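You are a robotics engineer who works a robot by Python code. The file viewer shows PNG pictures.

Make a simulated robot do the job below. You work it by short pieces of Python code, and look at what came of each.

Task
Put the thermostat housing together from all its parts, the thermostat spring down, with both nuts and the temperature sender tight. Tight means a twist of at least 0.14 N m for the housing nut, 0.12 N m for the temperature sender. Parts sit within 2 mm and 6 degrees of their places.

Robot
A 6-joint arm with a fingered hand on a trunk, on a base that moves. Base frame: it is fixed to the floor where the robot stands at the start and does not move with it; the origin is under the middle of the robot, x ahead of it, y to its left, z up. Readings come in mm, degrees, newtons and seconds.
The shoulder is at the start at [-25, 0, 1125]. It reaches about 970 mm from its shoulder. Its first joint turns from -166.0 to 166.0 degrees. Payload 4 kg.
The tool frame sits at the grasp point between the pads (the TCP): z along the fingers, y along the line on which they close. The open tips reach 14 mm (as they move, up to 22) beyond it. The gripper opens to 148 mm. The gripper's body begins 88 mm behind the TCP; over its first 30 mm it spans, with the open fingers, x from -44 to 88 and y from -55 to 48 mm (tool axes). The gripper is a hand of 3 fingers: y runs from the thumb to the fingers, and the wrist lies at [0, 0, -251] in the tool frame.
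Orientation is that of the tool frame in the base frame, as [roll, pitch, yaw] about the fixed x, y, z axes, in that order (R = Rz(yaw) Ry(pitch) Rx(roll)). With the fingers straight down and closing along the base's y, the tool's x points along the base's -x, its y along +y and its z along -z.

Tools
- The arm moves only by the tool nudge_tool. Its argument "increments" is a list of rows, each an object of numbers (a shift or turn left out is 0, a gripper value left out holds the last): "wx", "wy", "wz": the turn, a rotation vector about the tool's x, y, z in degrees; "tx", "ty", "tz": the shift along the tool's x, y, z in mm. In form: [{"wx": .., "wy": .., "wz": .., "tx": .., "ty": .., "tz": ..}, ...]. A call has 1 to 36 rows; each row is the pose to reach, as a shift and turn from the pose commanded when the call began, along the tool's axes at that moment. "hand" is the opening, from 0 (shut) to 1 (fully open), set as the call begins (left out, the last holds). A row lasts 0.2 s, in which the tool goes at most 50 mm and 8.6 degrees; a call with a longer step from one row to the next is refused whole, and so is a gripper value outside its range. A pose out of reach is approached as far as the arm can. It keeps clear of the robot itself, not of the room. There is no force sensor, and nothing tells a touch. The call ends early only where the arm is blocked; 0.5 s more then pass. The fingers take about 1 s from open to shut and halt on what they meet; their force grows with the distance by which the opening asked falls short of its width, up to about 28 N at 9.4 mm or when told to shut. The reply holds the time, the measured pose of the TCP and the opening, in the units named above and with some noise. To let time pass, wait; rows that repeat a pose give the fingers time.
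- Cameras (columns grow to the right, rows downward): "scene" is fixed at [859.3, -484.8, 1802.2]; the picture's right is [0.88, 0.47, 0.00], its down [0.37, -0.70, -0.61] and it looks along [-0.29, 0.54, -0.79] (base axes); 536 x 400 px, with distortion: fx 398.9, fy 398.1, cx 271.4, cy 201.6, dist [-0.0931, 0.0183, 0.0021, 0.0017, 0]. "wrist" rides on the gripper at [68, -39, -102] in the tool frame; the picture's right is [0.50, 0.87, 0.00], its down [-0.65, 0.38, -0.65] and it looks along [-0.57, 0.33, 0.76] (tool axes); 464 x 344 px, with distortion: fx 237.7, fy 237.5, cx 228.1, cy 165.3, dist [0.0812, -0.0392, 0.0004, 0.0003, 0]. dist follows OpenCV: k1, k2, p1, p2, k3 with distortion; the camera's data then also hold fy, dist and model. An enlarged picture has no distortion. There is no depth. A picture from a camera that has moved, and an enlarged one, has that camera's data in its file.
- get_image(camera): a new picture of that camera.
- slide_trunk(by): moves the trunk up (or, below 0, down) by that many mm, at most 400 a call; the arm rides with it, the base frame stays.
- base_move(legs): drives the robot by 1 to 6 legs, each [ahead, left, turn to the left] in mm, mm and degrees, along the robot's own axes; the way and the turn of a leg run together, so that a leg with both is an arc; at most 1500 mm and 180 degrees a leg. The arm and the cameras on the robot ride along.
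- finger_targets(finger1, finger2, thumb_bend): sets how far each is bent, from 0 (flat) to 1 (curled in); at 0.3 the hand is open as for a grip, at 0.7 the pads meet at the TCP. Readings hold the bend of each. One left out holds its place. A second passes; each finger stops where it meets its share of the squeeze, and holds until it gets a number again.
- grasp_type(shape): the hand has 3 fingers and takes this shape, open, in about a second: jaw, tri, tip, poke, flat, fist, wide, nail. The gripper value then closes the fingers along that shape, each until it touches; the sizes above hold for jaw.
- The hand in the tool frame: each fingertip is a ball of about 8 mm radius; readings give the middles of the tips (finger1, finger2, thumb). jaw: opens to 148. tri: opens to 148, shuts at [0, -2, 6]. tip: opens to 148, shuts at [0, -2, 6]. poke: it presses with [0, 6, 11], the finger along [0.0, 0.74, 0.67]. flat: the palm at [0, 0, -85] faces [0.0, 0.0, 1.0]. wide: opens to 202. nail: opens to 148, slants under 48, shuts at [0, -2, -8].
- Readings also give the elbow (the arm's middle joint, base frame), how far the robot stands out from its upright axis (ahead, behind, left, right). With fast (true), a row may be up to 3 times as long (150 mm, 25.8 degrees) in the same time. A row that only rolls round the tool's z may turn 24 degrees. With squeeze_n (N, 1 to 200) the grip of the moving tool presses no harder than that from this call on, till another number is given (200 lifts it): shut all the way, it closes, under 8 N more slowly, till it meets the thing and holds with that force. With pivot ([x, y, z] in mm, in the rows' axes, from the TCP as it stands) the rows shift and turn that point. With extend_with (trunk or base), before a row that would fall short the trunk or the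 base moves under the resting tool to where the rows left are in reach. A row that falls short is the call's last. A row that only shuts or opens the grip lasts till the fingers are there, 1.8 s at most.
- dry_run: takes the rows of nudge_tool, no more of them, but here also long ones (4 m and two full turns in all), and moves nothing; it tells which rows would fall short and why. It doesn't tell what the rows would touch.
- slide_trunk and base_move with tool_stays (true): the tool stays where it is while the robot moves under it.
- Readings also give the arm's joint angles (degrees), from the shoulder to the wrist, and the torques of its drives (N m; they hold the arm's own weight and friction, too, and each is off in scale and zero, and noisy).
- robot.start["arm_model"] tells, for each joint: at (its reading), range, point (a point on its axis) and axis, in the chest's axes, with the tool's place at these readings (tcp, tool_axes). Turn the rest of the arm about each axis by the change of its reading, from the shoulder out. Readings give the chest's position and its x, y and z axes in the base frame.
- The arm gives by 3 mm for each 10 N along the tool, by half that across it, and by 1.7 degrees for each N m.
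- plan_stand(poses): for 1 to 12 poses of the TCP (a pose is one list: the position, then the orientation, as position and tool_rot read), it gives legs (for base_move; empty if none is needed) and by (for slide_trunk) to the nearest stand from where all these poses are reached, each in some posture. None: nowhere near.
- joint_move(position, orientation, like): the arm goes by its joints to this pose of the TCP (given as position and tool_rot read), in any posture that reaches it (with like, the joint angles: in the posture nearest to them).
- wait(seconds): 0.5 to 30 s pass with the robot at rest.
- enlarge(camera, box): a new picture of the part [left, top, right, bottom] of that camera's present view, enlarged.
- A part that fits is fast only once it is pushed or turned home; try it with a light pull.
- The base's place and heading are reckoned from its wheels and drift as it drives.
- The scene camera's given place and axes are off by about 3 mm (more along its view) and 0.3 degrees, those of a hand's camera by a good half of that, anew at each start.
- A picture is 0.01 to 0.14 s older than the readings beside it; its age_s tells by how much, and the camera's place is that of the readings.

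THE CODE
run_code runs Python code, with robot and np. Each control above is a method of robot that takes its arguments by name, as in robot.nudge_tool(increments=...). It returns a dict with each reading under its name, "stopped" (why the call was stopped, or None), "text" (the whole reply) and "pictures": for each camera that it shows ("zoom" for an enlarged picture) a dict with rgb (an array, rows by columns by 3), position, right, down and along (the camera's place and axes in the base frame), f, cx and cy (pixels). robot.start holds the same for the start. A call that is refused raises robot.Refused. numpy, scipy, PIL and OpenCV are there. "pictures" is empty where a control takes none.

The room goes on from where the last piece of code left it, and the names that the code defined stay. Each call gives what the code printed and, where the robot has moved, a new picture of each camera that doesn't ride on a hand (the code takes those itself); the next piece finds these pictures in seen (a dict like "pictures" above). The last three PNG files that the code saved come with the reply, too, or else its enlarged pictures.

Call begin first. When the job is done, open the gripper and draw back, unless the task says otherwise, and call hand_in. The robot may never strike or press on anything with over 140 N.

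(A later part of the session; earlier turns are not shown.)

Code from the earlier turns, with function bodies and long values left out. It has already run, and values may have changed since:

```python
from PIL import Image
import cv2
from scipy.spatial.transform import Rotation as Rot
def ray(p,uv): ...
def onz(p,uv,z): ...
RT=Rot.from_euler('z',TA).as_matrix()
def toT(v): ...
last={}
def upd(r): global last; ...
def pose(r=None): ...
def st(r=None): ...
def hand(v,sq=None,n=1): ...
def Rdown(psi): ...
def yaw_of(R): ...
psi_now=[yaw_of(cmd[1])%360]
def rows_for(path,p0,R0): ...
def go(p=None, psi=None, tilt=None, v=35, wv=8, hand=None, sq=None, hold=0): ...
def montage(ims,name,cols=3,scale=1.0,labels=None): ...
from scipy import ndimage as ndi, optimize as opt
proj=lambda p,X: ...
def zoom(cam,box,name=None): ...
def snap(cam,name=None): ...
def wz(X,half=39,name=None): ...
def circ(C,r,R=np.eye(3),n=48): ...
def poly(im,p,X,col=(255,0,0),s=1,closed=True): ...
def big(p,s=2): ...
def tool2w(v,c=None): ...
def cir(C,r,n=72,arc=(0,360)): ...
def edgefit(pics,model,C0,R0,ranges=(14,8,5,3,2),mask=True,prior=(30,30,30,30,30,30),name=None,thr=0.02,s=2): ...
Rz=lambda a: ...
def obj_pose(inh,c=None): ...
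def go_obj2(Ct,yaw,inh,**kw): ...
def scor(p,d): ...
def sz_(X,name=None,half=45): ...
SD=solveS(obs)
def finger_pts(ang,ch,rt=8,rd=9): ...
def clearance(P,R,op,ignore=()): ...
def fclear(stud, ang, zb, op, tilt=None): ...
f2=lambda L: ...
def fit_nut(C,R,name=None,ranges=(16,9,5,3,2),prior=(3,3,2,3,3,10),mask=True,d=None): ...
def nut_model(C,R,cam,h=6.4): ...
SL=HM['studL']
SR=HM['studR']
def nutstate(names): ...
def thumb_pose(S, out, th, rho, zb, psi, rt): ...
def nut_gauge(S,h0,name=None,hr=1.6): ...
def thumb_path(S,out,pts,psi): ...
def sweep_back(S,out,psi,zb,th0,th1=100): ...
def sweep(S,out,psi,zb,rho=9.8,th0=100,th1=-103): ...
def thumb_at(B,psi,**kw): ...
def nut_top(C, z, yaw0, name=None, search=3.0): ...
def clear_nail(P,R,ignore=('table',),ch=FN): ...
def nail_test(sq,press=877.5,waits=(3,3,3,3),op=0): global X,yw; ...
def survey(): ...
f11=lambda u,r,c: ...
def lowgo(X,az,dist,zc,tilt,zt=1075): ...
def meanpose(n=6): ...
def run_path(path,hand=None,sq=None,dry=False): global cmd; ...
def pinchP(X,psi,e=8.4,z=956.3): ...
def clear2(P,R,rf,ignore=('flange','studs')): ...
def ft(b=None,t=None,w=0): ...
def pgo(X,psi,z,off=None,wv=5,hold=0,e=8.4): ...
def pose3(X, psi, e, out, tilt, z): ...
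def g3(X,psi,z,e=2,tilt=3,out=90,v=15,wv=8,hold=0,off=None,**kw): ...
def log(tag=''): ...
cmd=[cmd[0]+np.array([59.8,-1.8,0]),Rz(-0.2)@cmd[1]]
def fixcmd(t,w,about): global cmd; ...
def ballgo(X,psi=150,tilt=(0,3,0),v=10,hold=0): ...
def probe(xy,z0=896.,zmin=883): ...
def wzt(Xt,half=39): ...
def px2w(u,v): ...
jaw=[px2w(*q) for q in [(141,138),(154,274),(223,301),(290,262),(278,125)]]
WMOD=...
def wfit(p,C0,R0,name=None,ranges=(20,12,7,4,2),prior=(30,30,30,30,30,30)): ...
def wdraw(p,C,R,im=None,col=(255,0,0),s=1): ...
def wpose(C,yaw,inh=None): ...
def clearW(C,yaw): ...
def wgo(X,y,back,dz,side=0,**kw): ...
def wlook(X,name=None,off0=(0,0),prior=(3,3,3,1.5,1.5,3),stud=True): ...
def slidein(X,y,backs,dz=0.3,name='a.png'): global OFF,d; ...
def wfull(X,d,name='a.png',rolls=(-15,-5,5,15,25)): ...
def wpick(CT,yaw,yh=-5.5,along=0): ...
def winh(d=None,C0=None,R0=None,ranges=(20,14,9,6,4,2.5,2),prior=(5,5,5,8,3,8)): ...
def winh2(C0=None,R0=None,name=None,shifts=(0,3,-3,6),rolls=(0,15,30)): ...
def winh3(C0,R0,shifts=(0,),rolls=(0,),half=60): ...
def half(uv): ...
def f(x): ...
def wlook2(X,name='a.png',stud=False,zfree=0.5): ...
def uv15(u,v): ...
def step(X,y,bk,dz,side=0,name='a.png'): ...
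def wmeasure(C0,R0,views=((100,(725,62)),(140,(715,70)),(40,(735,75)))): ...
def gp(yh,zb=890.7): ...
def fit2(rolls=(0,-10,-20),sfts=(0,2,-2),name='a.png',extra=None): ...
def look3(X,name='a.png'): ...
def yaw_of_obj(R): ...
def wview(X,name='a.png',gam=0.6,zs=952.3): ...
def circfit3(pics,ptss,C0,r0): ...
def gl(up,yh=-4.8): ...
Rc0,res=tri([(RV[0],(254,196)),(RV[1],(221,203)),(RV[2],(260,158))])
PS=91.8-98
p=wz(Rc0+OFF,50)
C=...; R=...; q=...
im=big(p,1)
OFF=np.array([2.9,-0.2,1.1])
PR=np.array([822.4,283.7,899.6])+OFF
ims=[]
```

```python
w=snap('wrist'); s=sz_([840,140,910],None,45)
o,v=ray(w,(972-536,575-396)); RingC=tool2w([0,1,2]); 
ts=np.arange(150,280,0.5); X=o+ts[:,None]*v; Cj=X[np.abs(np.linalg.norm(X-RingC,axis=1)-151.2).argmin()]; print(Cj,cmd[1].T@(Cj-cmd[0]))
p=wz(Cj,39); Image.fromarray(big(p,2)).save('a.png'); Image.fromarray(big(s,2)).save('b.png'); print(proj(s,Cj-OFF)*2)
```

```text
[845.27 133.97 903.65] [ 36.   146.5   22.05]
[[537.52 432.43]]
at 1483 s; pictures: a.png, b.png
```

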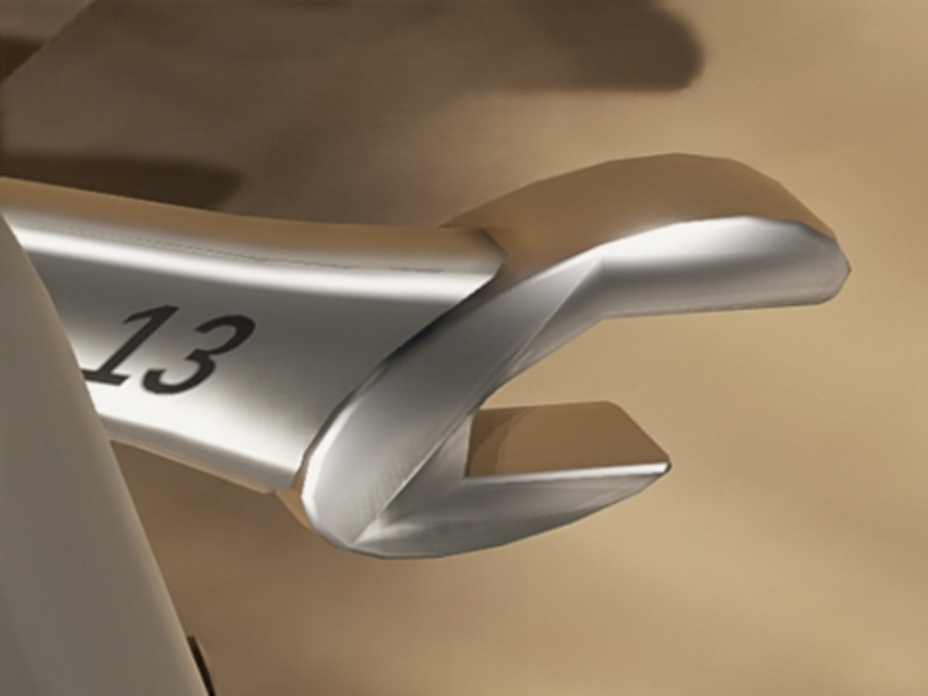

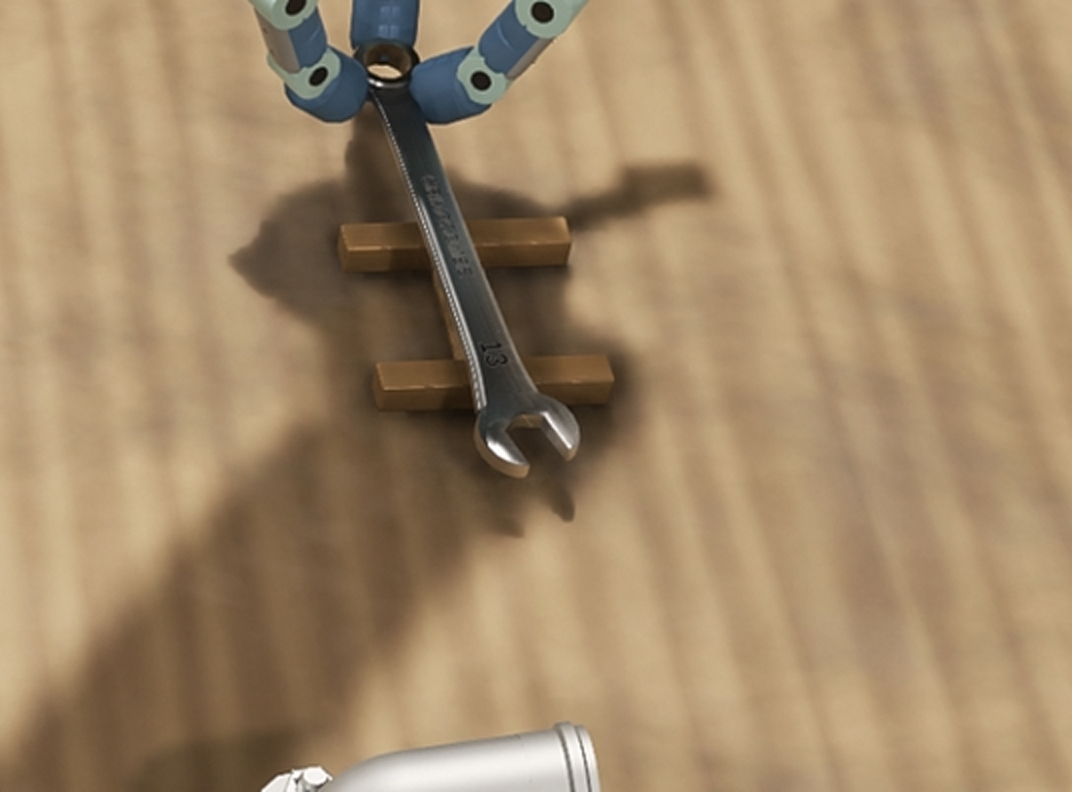

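```python
RINGW=np.array([-146.3,38.0,3.6]); RMOD=cir(RINGW,7.53,24)+cir(RINGW,10.1,36)
def edges(p,model,C,R,rg,g):
    Pm=np.array([m[0] for m in model]); Tm=np.array([m[1] for m in model])
    q=proj(p,Pm@R.T+C); t=proj(p,(Pm+0.1*Tm)@R.T+C)-q; t/=np.linalg.norm(t,axis=1)[:,None]; n=np.c_[-t[:,1],t[:,0]]
    ss=np.arange(-rg-1,rg+1.01,0.25); pts=q[:,None]+ss[None,:,None]*n[:,None]
    prof=np.stack([sum(ndi.map_coordinates(g[...,c],[pts[...,1]+k*t[:,None,1],pts[...,0]+k*t[:,None,0]],order=1,mode='nearest') for k in(-1.5,0,1.5))/3 for c in range(3)],-1)
    d=np.linalg.norm(prof[:,8:]-prof[:,:-8],axis=-1)/2; sm=ss[4:-4]
    j=(np.sqrt(d)*np.exp(-0.5*(sm/(rg*1.2))**2)).argmax(1); e=q+sm[j][:,None]*n; Hh,Ww=g.shape[:2]
    ok=(e[:,0]>3)&(e[:,0]<Ww-4)&(e[:,1]>3)&(e[:,1]<Hh-4)&(d[np.arange(len(j)),j]>0.02)
    return Pm[ok],e[ok],n[ok]
def jfit(items,C0,R0,off0,sig=(3,3,3,3,3,3,1.2,1.2,0.5),ranges=(10,7,4,2.5,2),extra=None):
    # items: (picture, model, is_scene, range scale); pose in the commanded frame, scene sees it minus off
    gs=[ndi.gaussian_filter(np.log(it[0]['rgb'].astype(np.float32)+20),(0.8,0.8,0)) for it in items]; x=np.zeros(9)
    def un(x): return C0+x[:3],R0@Rot.from_rotvec(x[3:6],degrees=True).as_matrix(),off0+x[6:]
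    for rg in ranges:
        C,R,of=un(x); data=[edges(it[0],it[1],C-(of if it[2] else 0),R,max(2,rg*it[3]),g) for it,g in zip(items,gs)]; c=max(rg/4,0.5)
        def f(x,pr=True):
            C,R,of=un(x); r=np.concatenate([((proj(it[0],Pm@R.T+C-(of if it[2] else 0))-e)*n).sum(1) for it,(Pm,e,n) in zip(items,data) if len(Pm)])
            if not pr: return r
            return np.r_[np.sign(r)*np.sqrt(np.log1p((r/c)**2))*0.5,x/np.array(sig)]
        x=opt.least_squares(f,x).x
    r=f(x,False); return (*un(x),(len(r),round(float(np.median(np.abs(r))),2)))
obs=[(p,jaw[1],half((604,318)),0),(p,jaw[0],half((825,303)),0),(p,jaw[3],half((466,478)),0),(p,jaw[4],half((668,470)),0),(s,jaw[0],half((573,449)),1),(s,jaw[4],half((528,466)),1),(s,jaw[1],half((543,416)),1),(s,jaw[3],half((510,431)),1)]
def f(x):
    R=Rot.from_euler('xyz',x[3:6],degrees=True).as_matrix()
    return np.r_[np.concatenate([proj(q,x[:3]+R@X-k*x[6:])[0]-uv for q,X,uv,k in obs]),(x[:3]+R@RINGW-RingC)/1.0,(x[6:]-OFF)/1.0]
o=opt.least_squares(f,np.r_[Cj,0,7,-68,OFF]); print(o.x.round(2),o.fun.round(1))
pr=wzt([0,0,2],55)
C1,R1,of,q=jfit([(p,WMOD,0,1),(s,WMOD,1,0.5),(pr,RMOD,0,1.5)],o.x[:3],Rot.from_euler('xyz',o.x[3:6],degrees=True).as_matrix(),o.x[6:])
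print(C1,Rot.from_matrix(R1).as_euler('xyz',degrees=True),of,q,'inh',cmd[1].T@(C1-cmd[0]),'ring',cmd[1].T@(C1+R1@RINGW-cmd[0]))
im=big(pr,1); poly(im,pr,circ(C1+R1@RINGW,7.53,R1)); poly(im,pr,circ(C1+R1@RINGW,10.1,R1))
montage([wdraw(p,C1,R1),im,wdraw(s,C1-of,R1,s=3)[476:824,572:1036]],'a.png',3)
```

```text
[843.62 132.78 905.56   1.39   5.64 -68.46   2.92   0.37   1.73] [ 0.4 -0.9 -1.5  1.8 -0.7 -0.3  1.9 -0.8 -1.   0.1  1.4 -1.3  1.5  0.7
 -1.9  0.1  0.4 -0.8  0.7  0.   0.6  0.6]
[843.57 132.89 905.48] [  2.53   6.17 -68.16] [ 3.49 -0.34  1.65] (234, 0.41) inh [ 34.43 147.75  20.22] ring [-0.32  2.11 -0.74]
at 1483 s; pictures: a.png
```

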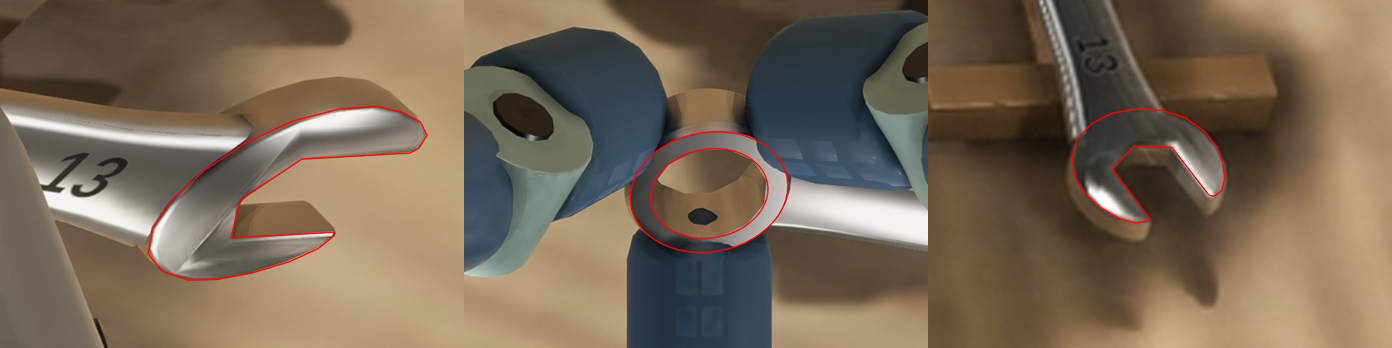

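```python
inhW=(cmd[1].T@(C1-cmd[0]),cmd[1].T@R1); OFF=np.array([3.2,0.0,1.2]); Y=-54
def lookR(X,name='a.png',stud=True,upd_inh=False,sig=(3,3,3,2,2,2,1.0,1.0,0.4),ranges=(14,10,7,4,2.5,2)):
    global inhW
    C_,R_=obj_pose(inhW); near=np.linalg.norm(C_-X)<40
    p=wz((C_+X+OFF)/2 if near else C_,39); s=sz_(C_,None,45); pr=wzt([0,0,2],55)
    items=[(p,WMOD,0,1),(s,WMOD,1,0.5),(pr,RMOD,0,1.2)]
    C1,R1,of,q=jfit(items,C_,R_,OFF,sig=sig,ranges=ranges)
    e=Rot.from_matrix(R1).as_euler('xyz',degrees=True); Rl=Rz(e[2]).T; rel=Rl@(C1-of-X)
    print('  inh shift',(Rl@(C1-C_)).round(2),'rpy',e.round(1),'off',of.round(2),'| jaw rel stud',rel[:2].round(2),'z',(C1-of)[2].round(2),q)
    a=wdraw(p,C1,R1); b=wdraw(s,C1-of,R1,s=3)
    for S_ in (SL,SR): poly(b,s,circ(S_,3),(0,255,0),3)
    if near: poly(a,p,circ(X+of,3),(0,255,0))
    b=b[600-261:600+261,804-348:804+348]; a=np.clip((a/255.)**0.75*255,0,255).astype(np.uint8)
    montage([cv2.resize(a,None,fx=1.5,fy=1.5,interpolation=cv2.INTER_CUBIC)[::-1,::-1],b],name,2)
    if upd_inh: inhW=(cmd[1].T@(C1-cmd[0]),cmd[1].T@R1)
    return C1,R1,of,rel
go(cmd[0]+[0,0,12],PS,v=6)
go_obj2(np.array([835,120,925.]),-68,inhW,v=8,wv=2)
path=[wpose(np.array([SL[0],SL[1],947.7+dz])-bk*Rz(y)[:,0]+OFF,y) for y,bk,dz in ((-54,70,-10),(-54,30,9),(-54,0,0),(-75,0,0),(-95,0,0),(-115,0,0))]
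print(robot.dry_run(increments=rows_for(path,cmd[0],cmd[1]))['text'])
wgo(SL,Y,75,-15,v=12,wv=3,hold=2); st(); log()
C1,R1,of,rel=lookR(SL)
```

```text
would fall short: row 6 (row 6: joint 6 at its end (1 is at the shoulder); short by 8.0 mm and 4.0 degrees; no clear posture reaches the last pose from here; it does with the base 0.0 mm ahead and 100.0 to the left; it does with the tool turned by [6.0, -14.0, 1.0] degrees about the base axes; with extend_with the robot looks for a place from which the rows are in reach)
fingertips at the last pose, as now bent (base frame): [[692.0, 475.0, 947.0], [666.0, 484.0, 946.0], [687.0, 499.0, 944.0]]
t 1489.1 pos [638.8  156.24 935.5 ] rpy [173.4  -0.7   8.2] open 17.6 jaw bend [0.66, 0.66, 0.66] q [-54.8, 28.1, 0.0, 106.2, -15.9, 46.6, 146.1]
 t 1489.1 psi 8.1 z 936.5 err [-3.3  0.8 -1. ] tq [ -2.88 -17.3   -5.85  -0.21   0.2   -0.11] r [15.7 16.5 12.4] tz [5.1 4.8 4.6]
  inh shift [ 0.37 -0.67 -0.21] rpy [ -0.3  -0.2 -54.1] off [1.63 2.45 1.54] | jaw rel stud [-71.73  -0.91] z 932.15 (176, 0.42)
at 1489 s; pictures: scene, a.png
```

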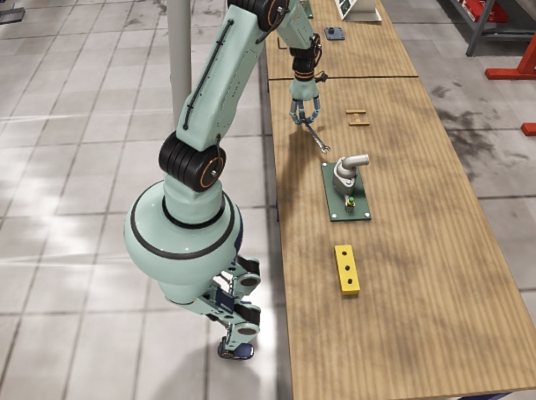

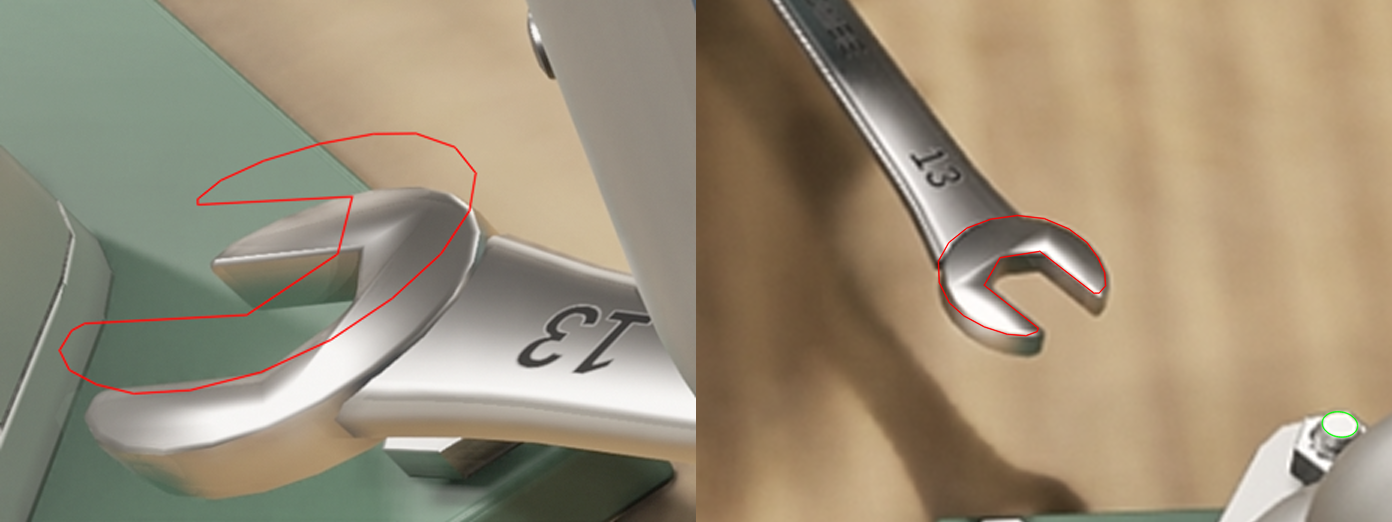

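```python
def coarse(p,C_,R_,dzs=np.arange(-12,6.1,0.75),dys=np.arange(-6,6.1,1.0),dxs=(-1.5,0,1.5)):
    g=ndi.gaussian_filter(np.log(p['rgb'].astype(np.float32)+20),(1.8,1.8,0)); gy,gx=np.gradient(g,axis=(0,1))
    Pm=np.array([m[0] for m in WMOD]); Tm=np.array([m[1] for m in WMOD]); Rg_=C_+R_@RINGW; ax=(R_@Rz(-14.6)); best=(-1,)
    for dz in dzs:
        for dy in dys:
            Q=Rot.from_rotvec(-dz/151*ax[:,1]+dy/151*ax[:,2]).as_matrix()
            for dx in dxs:
                C=Rg_+Q@(C_-Rg_)+dx*ax[:,0]; R=Q@R_; q=proj(p,Pm@R.T+C); t=proj(p,(Pm+0.1*Tm)@R.T+C)-q; t/=np.linalg.norm(t,axis=1)[:,None]
                iy=np.clip(q[:,1].round().astype(int),0,g.shape[0]-1); ix=np.clip(q[:,0].round().astype(int),0,g.shape[1]-1)
                sc=np.sqrt(np.linalg.norm(-gx[iy,ix]*t[:,1:2]+gy[iy,ix]*t[:,0:1],axis=1)).mean()-0.0004*abs(dy)
                if sc>best[0]: best=(sc,C,R)
    return best[1],best[2]
def lookR(X,name='a.png',upd_inh=True,sig=(2,2,2,1.5,1.5,1.5,0.8,0.8,0.3),ranges=(10,7,4,2.5,2),show=True):
    global inhW
    C_,R_=obj_pose(inhW); near=np.linalg.norm(C_-X)<40
    p=wz((C_+X+OFF)/2 if near else C_,42); s=sz_(C_,None,45); pr=wzt([0,0,2],55)
    C0,R0=coarse(p,C_,R_)
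    C1,R1,of,q=jfit([(p,WMOD,0,1),(s,WMOD,1,0.9),(pr,RMOD,0,1.2)],C0,R0,OFF,sig=sig,ranges=ranges)
    e=Rot.from_matrix(R1).as_euler('xyz',degrees=True); Rl=Rz(e[2]).T; rel=Rl@(C1-of-X)
    print('  t',last['time_s'],'inh shift',(Rl@(C1-C_)).round(2),'rpy',e.round(1),'off',of.round(2),'| jaw rel stud',rel[:2].round(2),'z',(C1-of)[2].round(2),q,'ring',(cmd[1].T@(C1+R1@RINGW-cmd[0])).round(1))
    if show:
        a=wdraw(p,C1,R1); b=wdraw(s,C1-of,R1,s=3)
        for S_ in (SL,SR): poly(b,s,circ(S_,3),(0,255,0),3)
        if near: poly(a,p,circ(X+of,3),(0,255,0))
        b=b[600-261:600+261,804-348:804+348]; a=np.clip((a/255.)**0.75*255,0,255).astype(np.uint8)
        montage([cv2.resize(a,None,fx=1.5,fy=1.5,interpolation=cv2.INTER_CUBIC)[::-1,::-1],b],name,2)
    if upd_inh: inhW=(cmd[1].T@(C1-cmd[0]),cmd[1].T@R1)
    return C1,R1,of,rel
lookR(SL)
hand(0,24,2); log(); lookR(SL)
for i in range(2):
    wgo(SL,Y,65,-15,v=4,wv=1); wgo(SL,Y,75,-15,v=4,hold=2); log(); lookR(SL)
```

```text
t 1489.1 inh shift [ 0.56  1.79 -4.3 ] rpy [ -1.2   2.  -53.3] off [2.16 0.31 1.21] | jaw rel stud [-73.56   3.3 ] z 928.39 (237, 0.29) ring [-0.   2.3 -0.7]
 t 1489.9 psi 8.1 z 936.5 err [-3.2  0.7 -1.1] tq [ -2.96 -17.47  -5.77  -0.27   0.13  -0.07] r [15.1 16.7 12.4] tz [4.8 4.8 4.6]
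  t 1489.9 inh shift [-0.4  -0.23  5.44] rpy [ -1.   -0.1 -53.4] off [2.39 0.51 1.26] | jaw rel stud [-73.94   2.76] z 933.79 (235, 0.37) ring [-0.5  1.9 -1.1]
 t 1492.1 psi 7.5 z 936.2 err [-3.5 -0.7 -0.5] tq [ -2.75 -17.47  -5.5   -0.16   0.06  -0.07] r [15.1 16.5 12.4] tz [4.8 5.3 4.6]
  t 1492.1 inh shift [ 1.38  4.81 -0.11] rpy [ -0.4   0.1 -52.1] off [3.18 0.32 1.26] | jaw rel stud [-73.31   7.08] z 932.54 (227, 0.29) ring [-0.4  1.9 -1. ]
 t 1494.5 psi 5.6 z 936.3 err [-3.8 -1.8 -1.2] tq [ -2.86 -17.29  -5.61  -0.25   0.09  -0.1 ] r [15.6 16.3 12.4] tz [4.5 4.  4.6]
  t 1494.5 inh shift [ 1.11  3.88 -0.54] rpy [ -1.1   0.5 -52.5] off [3.41 1.11 1.38] | jaw rel stud [-73.12   4.96] z 931.98 (221, 0.31) ring [-0.1  1.9 -1.1]
at 1495 s; pictures: scene, a.png
```

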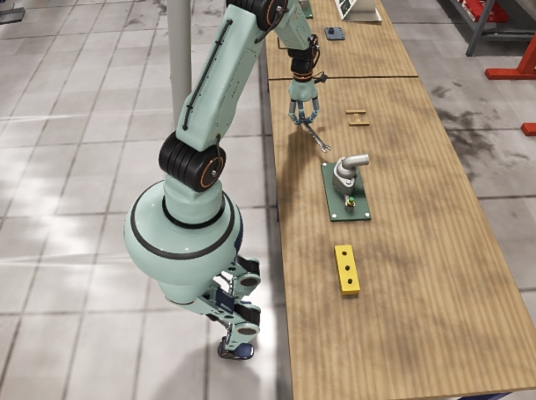

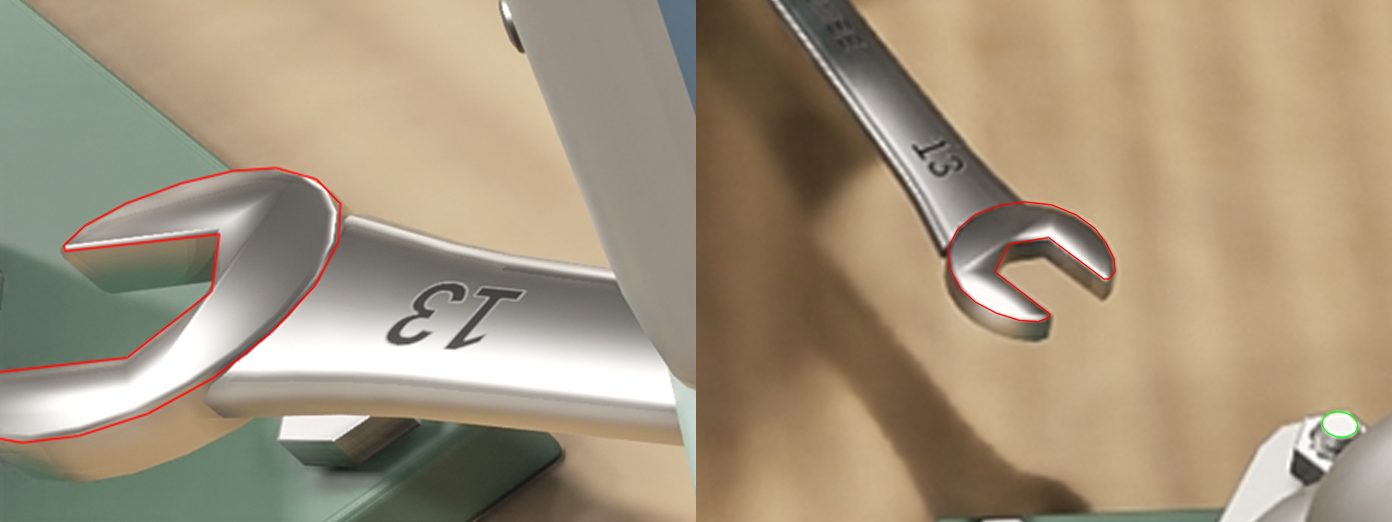

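```python
for i in range(3):
    wgo(SL,Y,68,-15,v=4,wv=1); wgo(SL,Y,75,-15,v=4,hold=2); log(); lookR(SL); print(inhW[0])
montage([wzt([0,0,2],55),snap('wrist')],'b.png',2,1.4)
```

```text
t 1496.7 psi 4.1 z 936.3 err [-3.8 -2.2 -0.7] tq [ -2.7  -17.31  -5.64  -0.21   0.14  -0.08] r [16.5 15.9 12.2] tz [5.5 4.7 5. ]
  t 1496.7 inh shift [ -1.89   4.59 -11.03] rpy [  1.9   4.1 -52.5] off [ 2.85 -0.08  1.18] | jaw rel stud [-76.71   6.85] z 921.7 (119, 0.59) ring [-0.7 -0.2 -1.9]
[ 46.78 139.63  30.38]
 t 1499.6 psi 3.0 z 935.7 err [-3.8 -0.2 -0. ] tq [ -2.99 -17.68  -5.49  -0.28   0.16  -0.08] r [6.2 8.8 5. ] tz [6.2 5.9 6.8]
  t 1499.6 inh shift [ -1.64   6.37 -11.46] rpy [  0.7   4.1 -51.8] off [3.19 0.   1.2 ] | jaw rel stud [-76.58   9.19] z 921.24 (44, 0.45) ring [-1.5 -2.8 -1.9]
[ 50.27 132.61  41.01]
 t 1501.8 psi 1.2 z 936.5 err [-3.3 -0.9 -1.7] tq [ -3.4  -17.97  -5.11  -0.29   0.11  -0.02] r [5.6 8.3 3.9] tz [5.2 5.8 6.1]
  t 1501.8 inh shift [ -0.43   7.54 -12.04] rpy [  1.3   3.2 -50.8] off [ 3.74 -0.03  1.21] | jaw rel stud [-75.69  11.29] z 920.65 (59, 0.57) ring [-3.7 -4.8  0.4]
[ 54.73 124.73  51.96]
at 1502 s; pictures: scene, a.png, b.png
```

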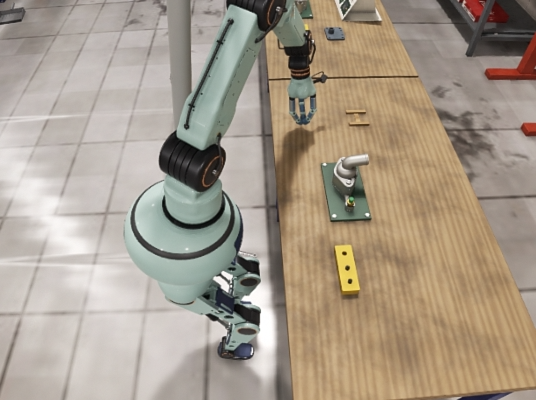

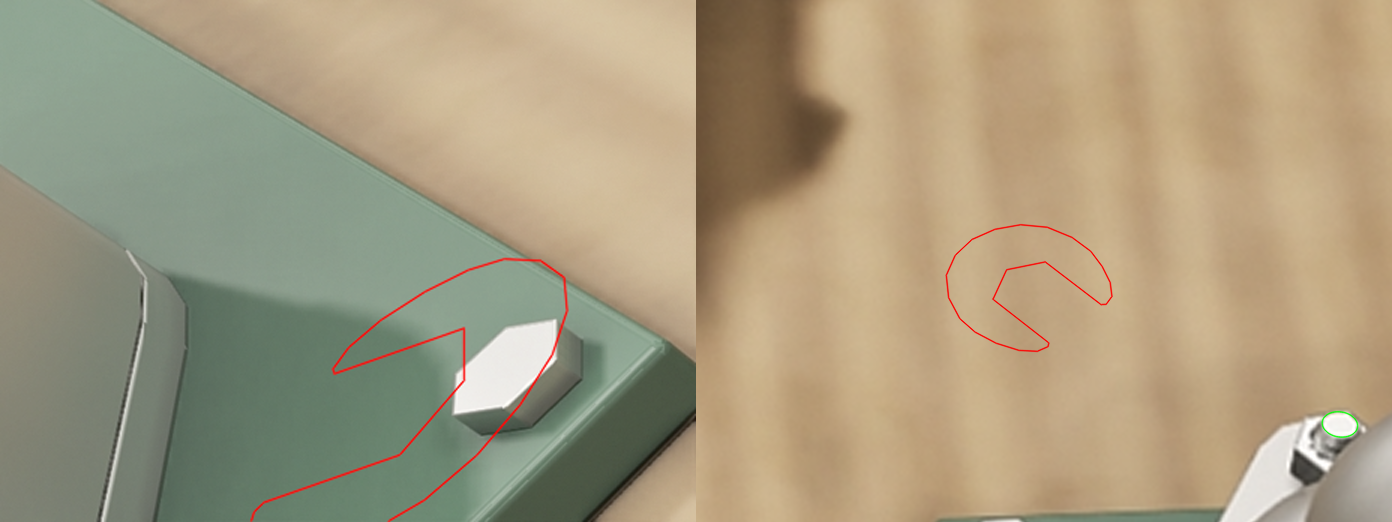

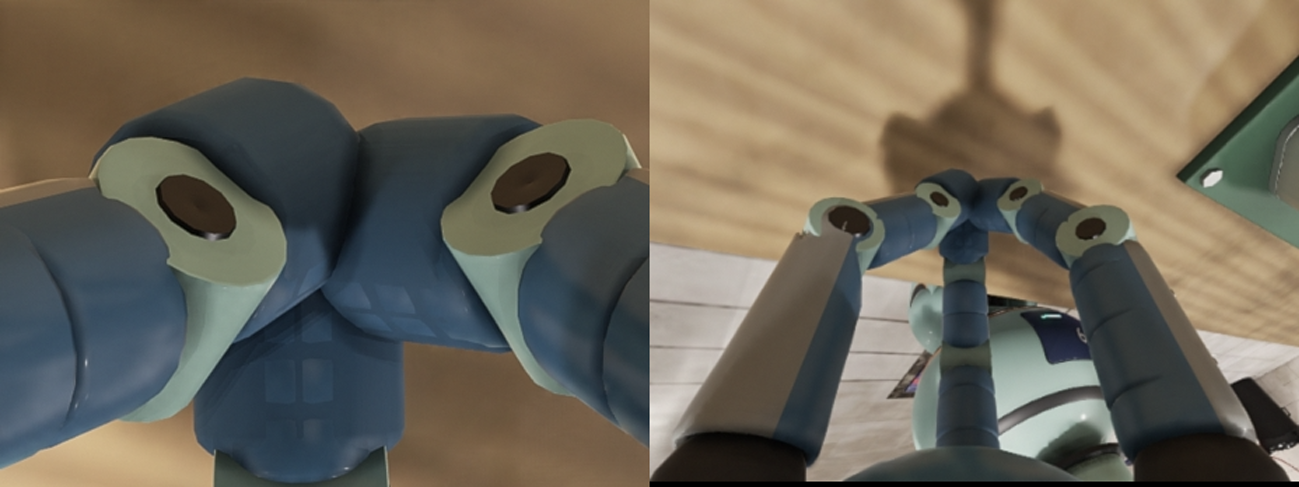

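```python
s=snap('scene'); Image.fromarray(big(s,2)).save('a.png')
zs=[zoom('scene',b) for b in ([150,0,330,134],[150,110,330,244],[150,240,330,374],[0,0,180,134],[0,130,180,264],[0,265,180,399])]
montage(zs,'b.png',3)
zs=[zoom('scene',b) for b in ([280,0,460,134],[330,110,510,244],[330,240,510,374],[400,0,535,100])]
montage(zs,'c.png',2)
```

```text
at 1502 s; pictures: a.png, b.png, c.png
```

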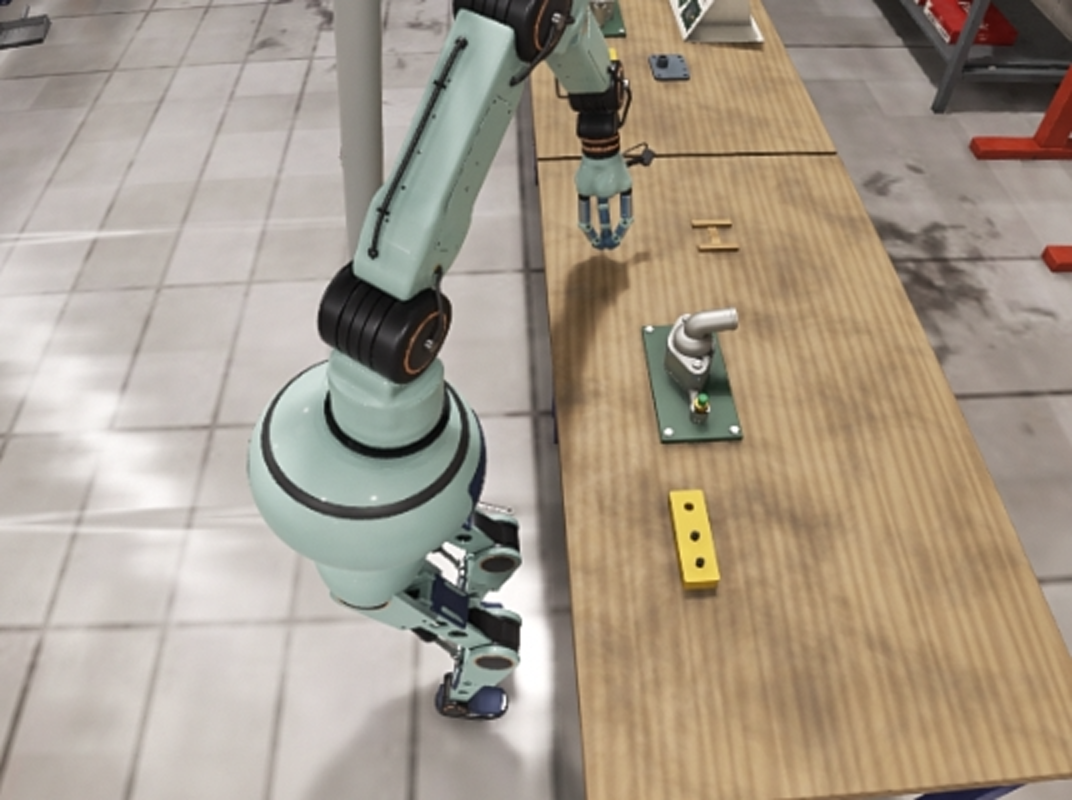

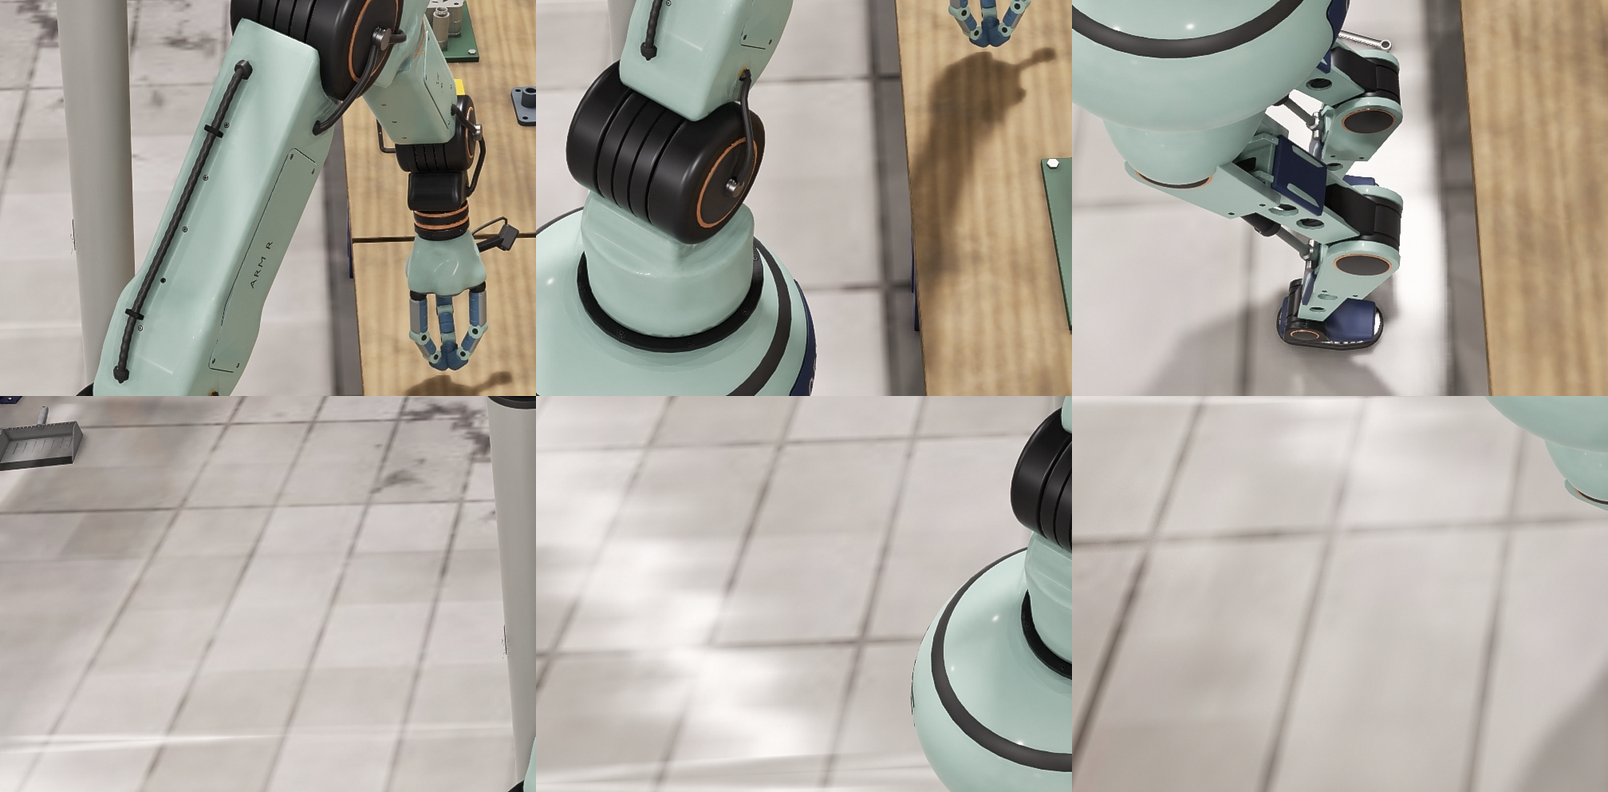

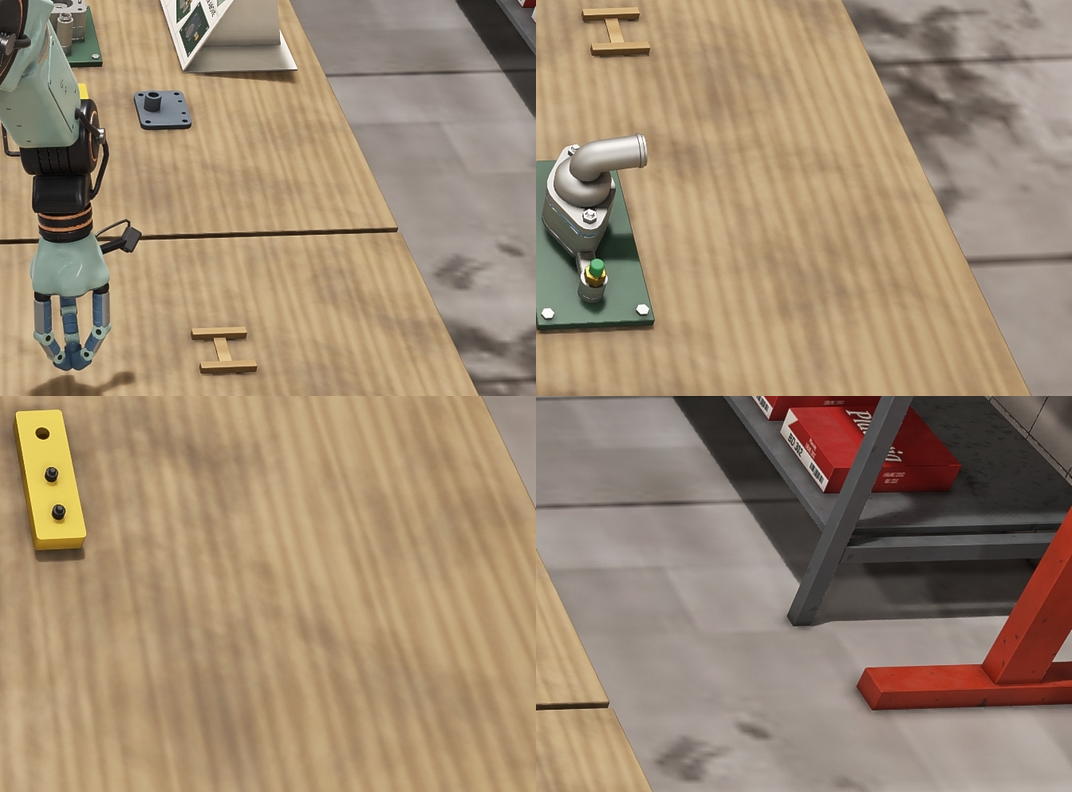

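```python
z=zoom('scene',[205,225,295,292]); z=scor(z,SD); Image.fromarray(big(z,2)).save('a.png')
print(RT); print(last['text'])
print(robot.start['text'][:1500])
```

```text
[[ 0.86 -0.51  0.  ]
 [ 0.51  0.86  0.  ]
 [ 0.    0.    1.  ]]
time_s: 1501.8
position: [473.6, 456.2, 934.8]
tool_rot: [165.8, -5.4, 32.1]
opening: 0.0
shape: jaw
bend: [0.72, 0.7, 0.7]
fingertips: [[0.8, 5.5, 5.2], [-8.1, 1.6, 5.8], [1.0, -3.8, 6.1]]
joint angles: [-58.1, 30.6, 0.0, 104.0, -24.1, 52.8, 162.2]
joint torques: [-3.4, -17.97, 1.29, -5.11, -0.29, 0.11, -0.02]
elbow: [431.7, 236.8, 1408.8]
joints allow a turn about the tool's z of: [10.0, -330.0]
trunk travel left (down, up): [-274.0, 42.0]
robot x, y, heading: [405.7, 6.7, 28.8]
stands out: [353.0, 278.0, 476.0, 260.0]
chest position: [359.7, -18.1, 1128.7]
chest axes: [[0.8691, 0.4764, -0.133], [-0.4807, 0.8769, 0.0], [0.1166, 0.0639, 0.9911]]
time_s: 0.0
position: [348.9, -216.0, 1147.5]
tool_rot: [180.0, 0.0, 179.9]
opening: 148.0
shape: jaw
bend: [0.3, 0.3, 0.3]
fingertips: [[71.3, 40.9, 5.5], [-70.0, 41.7, 6.0], [0.5, -82.2, 5.3]]
joint angles: [32.9, 2.5, 0.0, 102.2, 4.5, 68.9, -124.3]
joint torques: [-0.28, -12.03, 1.33, -7.02, -0.21, 0.06, -0.07]
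elbow: [69.7, -26.7, 1485.2]
trunk travel left (down, up): [-274.0, 43.0]
robot x, y, heading: [-1.5, 0.6, 0.1]
stands out: [432.0, 278.0, 329.0, 307.0]
chest position: [-54.9, 0.5, 1128.4]
chest axes: [[0.9911, 0.0, -0.1329], [0.0, 1.0, 0.0], [0.1329, 0.0, 0.9911]]
at 1502 s; pictures: a.png
```

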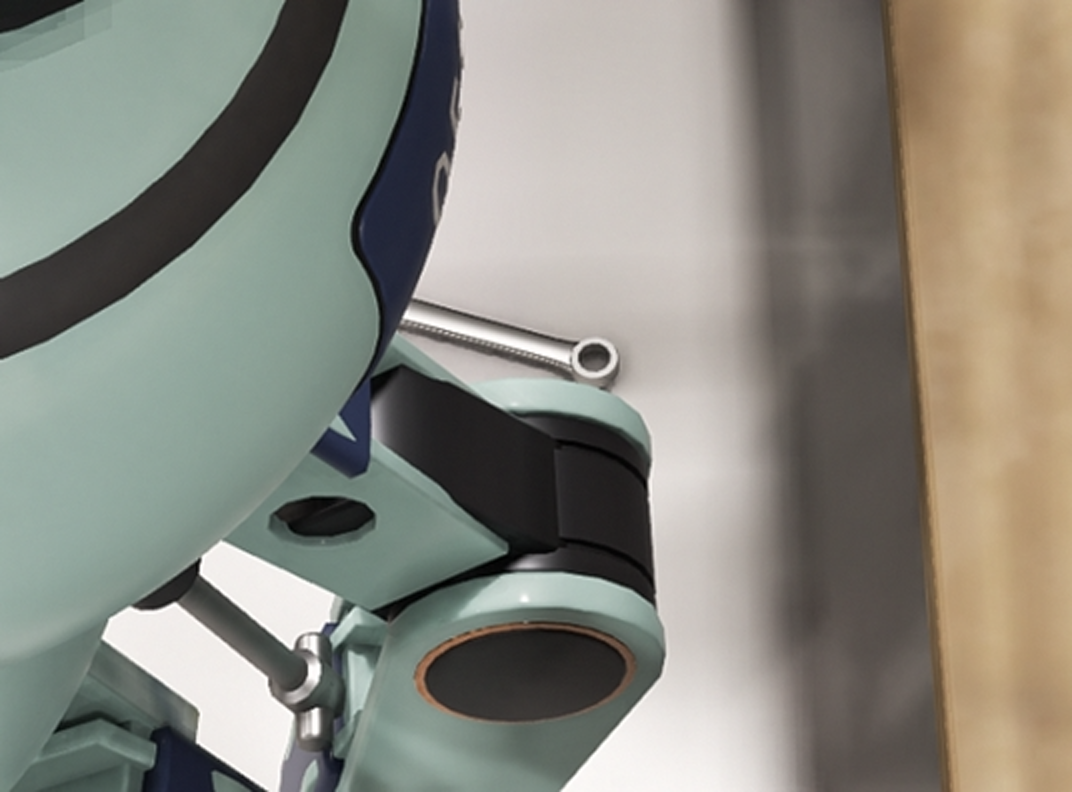

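```python
FR=onz(z,half((595,358)),9); FH=onz(z,half((410,310)),6); dirh=(FH-FR)/np.linalg.norm(FH-FR); FM=FR+84*dirh; FJw=FR+151*dirh
print('ring',FR,'mid',FM,'jaw',FJw, 'base(T)',toT([405.7,6.7,0]))
def toB(v): return RT@np.array(v,float)
def poseB(P,R): return list(map(float,toB(P)))+list(map(float,Rot.from_matrix(RT@R).as_euler('xyz',degrees=True)))
for zz in (2,60,120,200,300):
    for ps in (0,180):
        try: r=robot.plan_stand(poses=[poseB([FM[0],FM[1],zz],Rdown(ps))]); print(zz,ps,r['text'].replace('\n',' | '))
        except Exception as e: print(zz,ps,e)
```

```text
ring [449.5  183.73   9.  ] mid [371.03 213.55   6.11] jaw [308.43 237.33   3.81] base(T) [ 351.91 -201.98    0.  ]
2 0 legs: None | by: None
2 180 legs: None | by: None
60 0 legs: None | by: None
60 180 legs: None | by: None
120 0 legs: [[0.0, 225.0, 0.0]] | by: -200.0
120 180 legs: [[75.0, 225.0, 0.0], [0.0, 0.0, 15.0]] | by: -200.0
200 0 legs: [[0.0, 75.0, 0.0]] | by: -200.0
200 180 legs: [[0.0, 75.0, 0.0]] | by: -200.0
300 0 legs: [] | by: -200.0
300 180 legs: [] | by: -200.0
at 1502 s; pictures: scene
```

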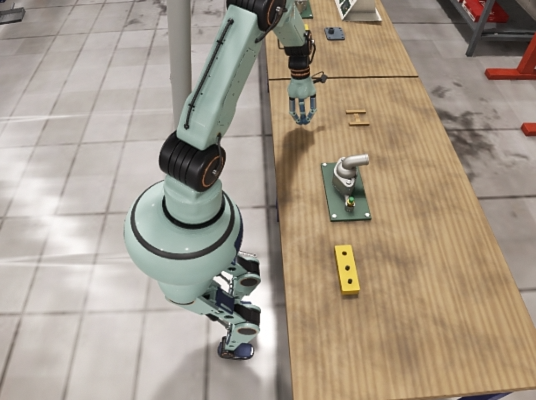

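```python
def resync(near=None):
    global cmd
    p,R=pose(); cmd=[p,R]; y=yaw_of(R); ref=psi_now[0] if near is None else near; psi_now[0]=y+360*round((ref-y)/360)
def basepos():
    x,y,h=last['robot x, y, heading']; return np.r_[toT([x,y,0])[:2],h-30.8]
hand(100/148,200,2); go([660,60,1040],psi_now[0],v=25); go([680,-60,1100],90)
r=upd(robot.base_move(legs=[[-400,0,0]])); resync(); print(r['text']); print(basepos())
z=scor(zoom('scene',[190,215,290,290]),SD); Image.fromarray(big(z,2)).save('a.png')
```

```text
time_s: 1510.7
position: [254.4, 97.2, 1097.7]
tool_rot: [179.9, 0.0, 121.0]
opening: 99.7
shape: jaw
bend: [0.43, 0.43, 0.43]
fingertips: [[50.6, 29.0, 6.9], [-50.1, 29.8, 6.3], [0.1, -58.2, 5.9]]
joint angles: [-26.4, -3.7, 0.0, 118.1, -4.1, 58.7, 26.2]
joint torques: [-1.66, -9.74, 1.31, -6.92, -0.19, 0.02, -0.05]
elbow: [83.0, -166.7, 1497.4]
trunk travel left (down, up): [-274.0, 43.0]
robot x, y, heading: [48.1, -191.0, 28.9]
stands out: [373.0, 279.0, 329.0, 260.0]
chest position: [3.4, -216.1, 1127.7]
chest axes: [[0.8681, 0.4783, -0.1326], [-0.4825, 0.8759, 0.0], [0.1161, 0.064, 0.9912]]
[ -56.48 -188.69   -1.9 ]
at 1511 s; pictures: scene, a.png
```

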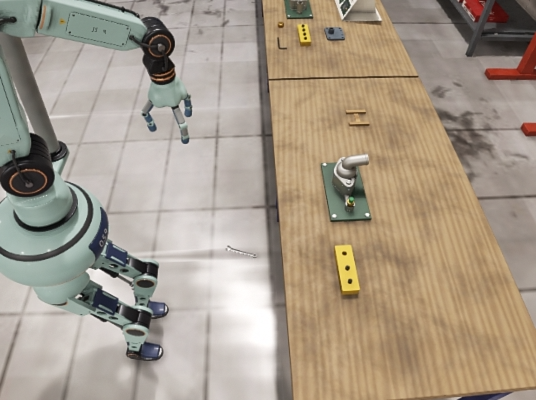

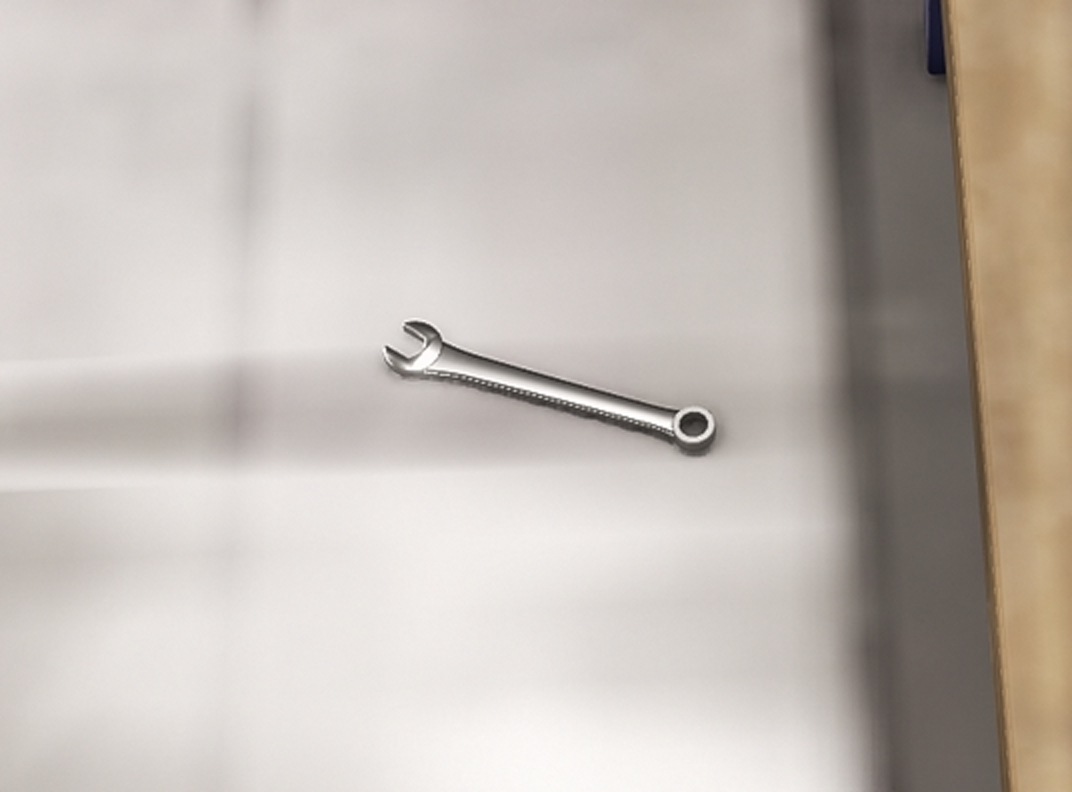

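```python
FR=onz(z,half((694,425)),9); t1=onz(z,half((405,325)),5.3); t2=onz(z,half((384,349)),5.3); h1=onz(z,half((427,338)),5.3); h2=onz(z,half((407,361)),5.3)
jd=(t1+t2-h1-h2)/2; hd_=(h1+h2)/2-FR; print(FR,t1,t2,'jaw dir',np.degrees(np.arctan2(jd[1],jd[0])),'handle dir',np.degrees(np.arctan2(hd_[1],hd_[0])))
r=upd(robot.slide_trunk(by=-274)); resync(); print(r['text'])
```

```text
[449.12 183.58   9.  ] [305.53 251.83   5.3 ] [295.17 238.36   5.3 ] jaw dir 144.9747575879322 handle dir 158.7081249363365
time_s: 1514.5
position: [255.0, 98.1, 824.1]
tool_rot: [-179.9, 0.1, 121.1]
opening: 99.7
shape: jaw
bend: [0.43, 0.43, 0.43]
fingertips: [[50.6, 29.0, 6.9], [-50.1, 29.8, 6.3], [0.1, -58.2, 5.9]]
joint angles: [-30.0, -10.7, 0.0, 119.9, -8.1, 58.9, 31.3]
joint torques: [-1.22, -8.32, 1.41, -6.58, -0.12, -0.03, -0.08]
elbow: [103.2, -179.6, 1222.7]
trunk travel left (down, up): [0.0, 317.0]
robot x, y, heading: [47.8, -191.1, 28.9]
stands out: [375.0, 307.0, 329.0, 260.0]
chest position: [15.4, -209.8, 859.3]
chest axes: [[0.8497, 0.4681, -0.2426], [-0.4825, 0.8759, 0.0], [0.2125, 0.1171, 0.9701]]
at 1515 s; pictures: scene
```

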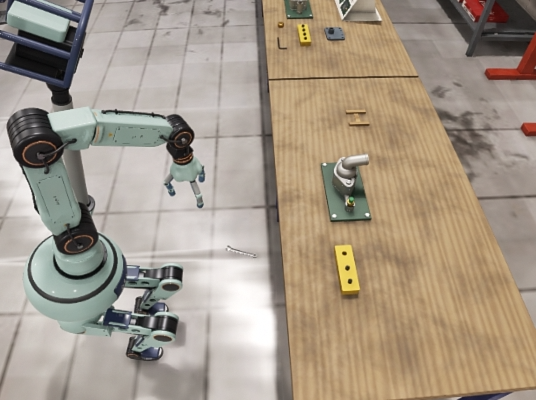

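```python
B=basepos(); print(B,cmd[0])
def dry(path): 
    t=robot.dry_run(increments=rows_for(path,cmd[0],cmd[1]))['text']; return t.split('\n')[0]
for brg in (0,-25,20):
    for dist in (300,360,420,480):
        a=np.radians(brg+B[2]); xy=B[:2]+dist*np.array([np.cos(a),np.sin(a)])
        path=[(np.r_[B[:2]+520*np.array([np.cos(a),np.sin(a)]),700],Rdown(90)),(np.r_[B[:2]+520*np.array([np.cos(a),np.sin(a)]),250],Rdown(90))]+[(np.r_[xy,zz],Rdown(90)) for zz in (120,60,20,0,-15)]
        print(brg,dist,dry(path)[:260])
```

```text
[ -56.79 -188.62   -1.9 ] [269.27 -46.31 824.1 ]
0 300 would fall short: row 4, 5, 6, 7 (row 4: the arm would meet the robot's body; short by 47.0 mm and 0.0 degrees; no clear posture reaches the last pose from here; with extend_with the robot looks for a place from which the rows are in reach)
0 360 would fall short: row 7 (row 7: joint 2 at its end (1 is at the shoulder); short by 6.0 mm and 0.0 degrees; no clear posture reaches the last pose from here; with extend_with the robot looks for a place from which the rows are in reach)
0 420 would fall short: row 6, 7 (row 6: joint 2 at its end (1 is at the shoulder); short by 19.0 mm and 0.0 degrees; no clear posture reaches the last pose from here; with extend_with the robot looks for a place from which the rows are in reach)
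0 480 would fall short: row 4, 5, 6, 7 (row 4: joint 2 at its end (1 is at the shoulder); short by 3.0 mm and 0.0 degrees; no clear posture reaches the last pose from here; with extend_with the robot looks for a place from which the rows are in reach)
-25 300 would fall short: row 3, 4, 5, 6, 7 (row 3: joint 6 at its end (1 is at the shoulder); short by 13.0 mm and 1.0 degrees; no clear posture reaches the last pose from here; with extend_with the robot looks for a place from which the rows are in reach)
-25 360 would fall short: row 7 (row 7: joint 2 at its end (1 is at the shoulder); short by 10.0 mm and 0.0 degrees; no clear posture reaches the last pose from here; with extend_with the robot looks for a place from which the rows are in reach)
-25 420 would fall short: row 6, 7 (row 6: joint 2 at its end (1 is at the shoulder); short by 20.0 mm and 0.0 degrees; no clear posture reaches the last pose from here; with extend_with the robot looks for a place from which the rows are in reach)
-25 480 would fall short: row 4, 5, 6, 7 (row 4: joint 2 at its end (1 is at the shoulder); short by 4.0 mm and 0.0 degrees; no clear posture reaches the last pose from here; with extend_with the robot looks for a place from which the rows are in reach)
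20 300 would fall short: row 3, 4, 5, 6, 7 (row 3: joint 6 at its end (1 is at the shoulder); short by 16.0 mm and 1.0 degrees; no clear posture reaches the last pose from here; with extend_with the robot looks for a place from which the rows are in reach)
20 360 would fall short: row 7 (row 7: joint 2 at its end (1 is at the shoulder); short by 8.0 mm and 0.0 degrees; no clear posture reaches the last pose from here; with extend_with the robot looks for a place from which the rows are in reach)
20 420 would fall short: row 6, 7 (row 6: joint 2 at its end (1 is at the shoulder); short by 21.0 mm and 0.0 degrees; no clear posture reaches the last pose from here; with extend_with the robot looks for a place from which the rows are in reach)
20 480 would fall short: row 4, 5, 6, 7 (row 4: joint 2 at its end (1 is at the shoulder); short by 3.0 mm and 0.0 degrees; no clear posture reaches the last pose from here; with extend_with the robot looks for a place from which the rows are in reach)
at 1515 s; pictures: scene
```

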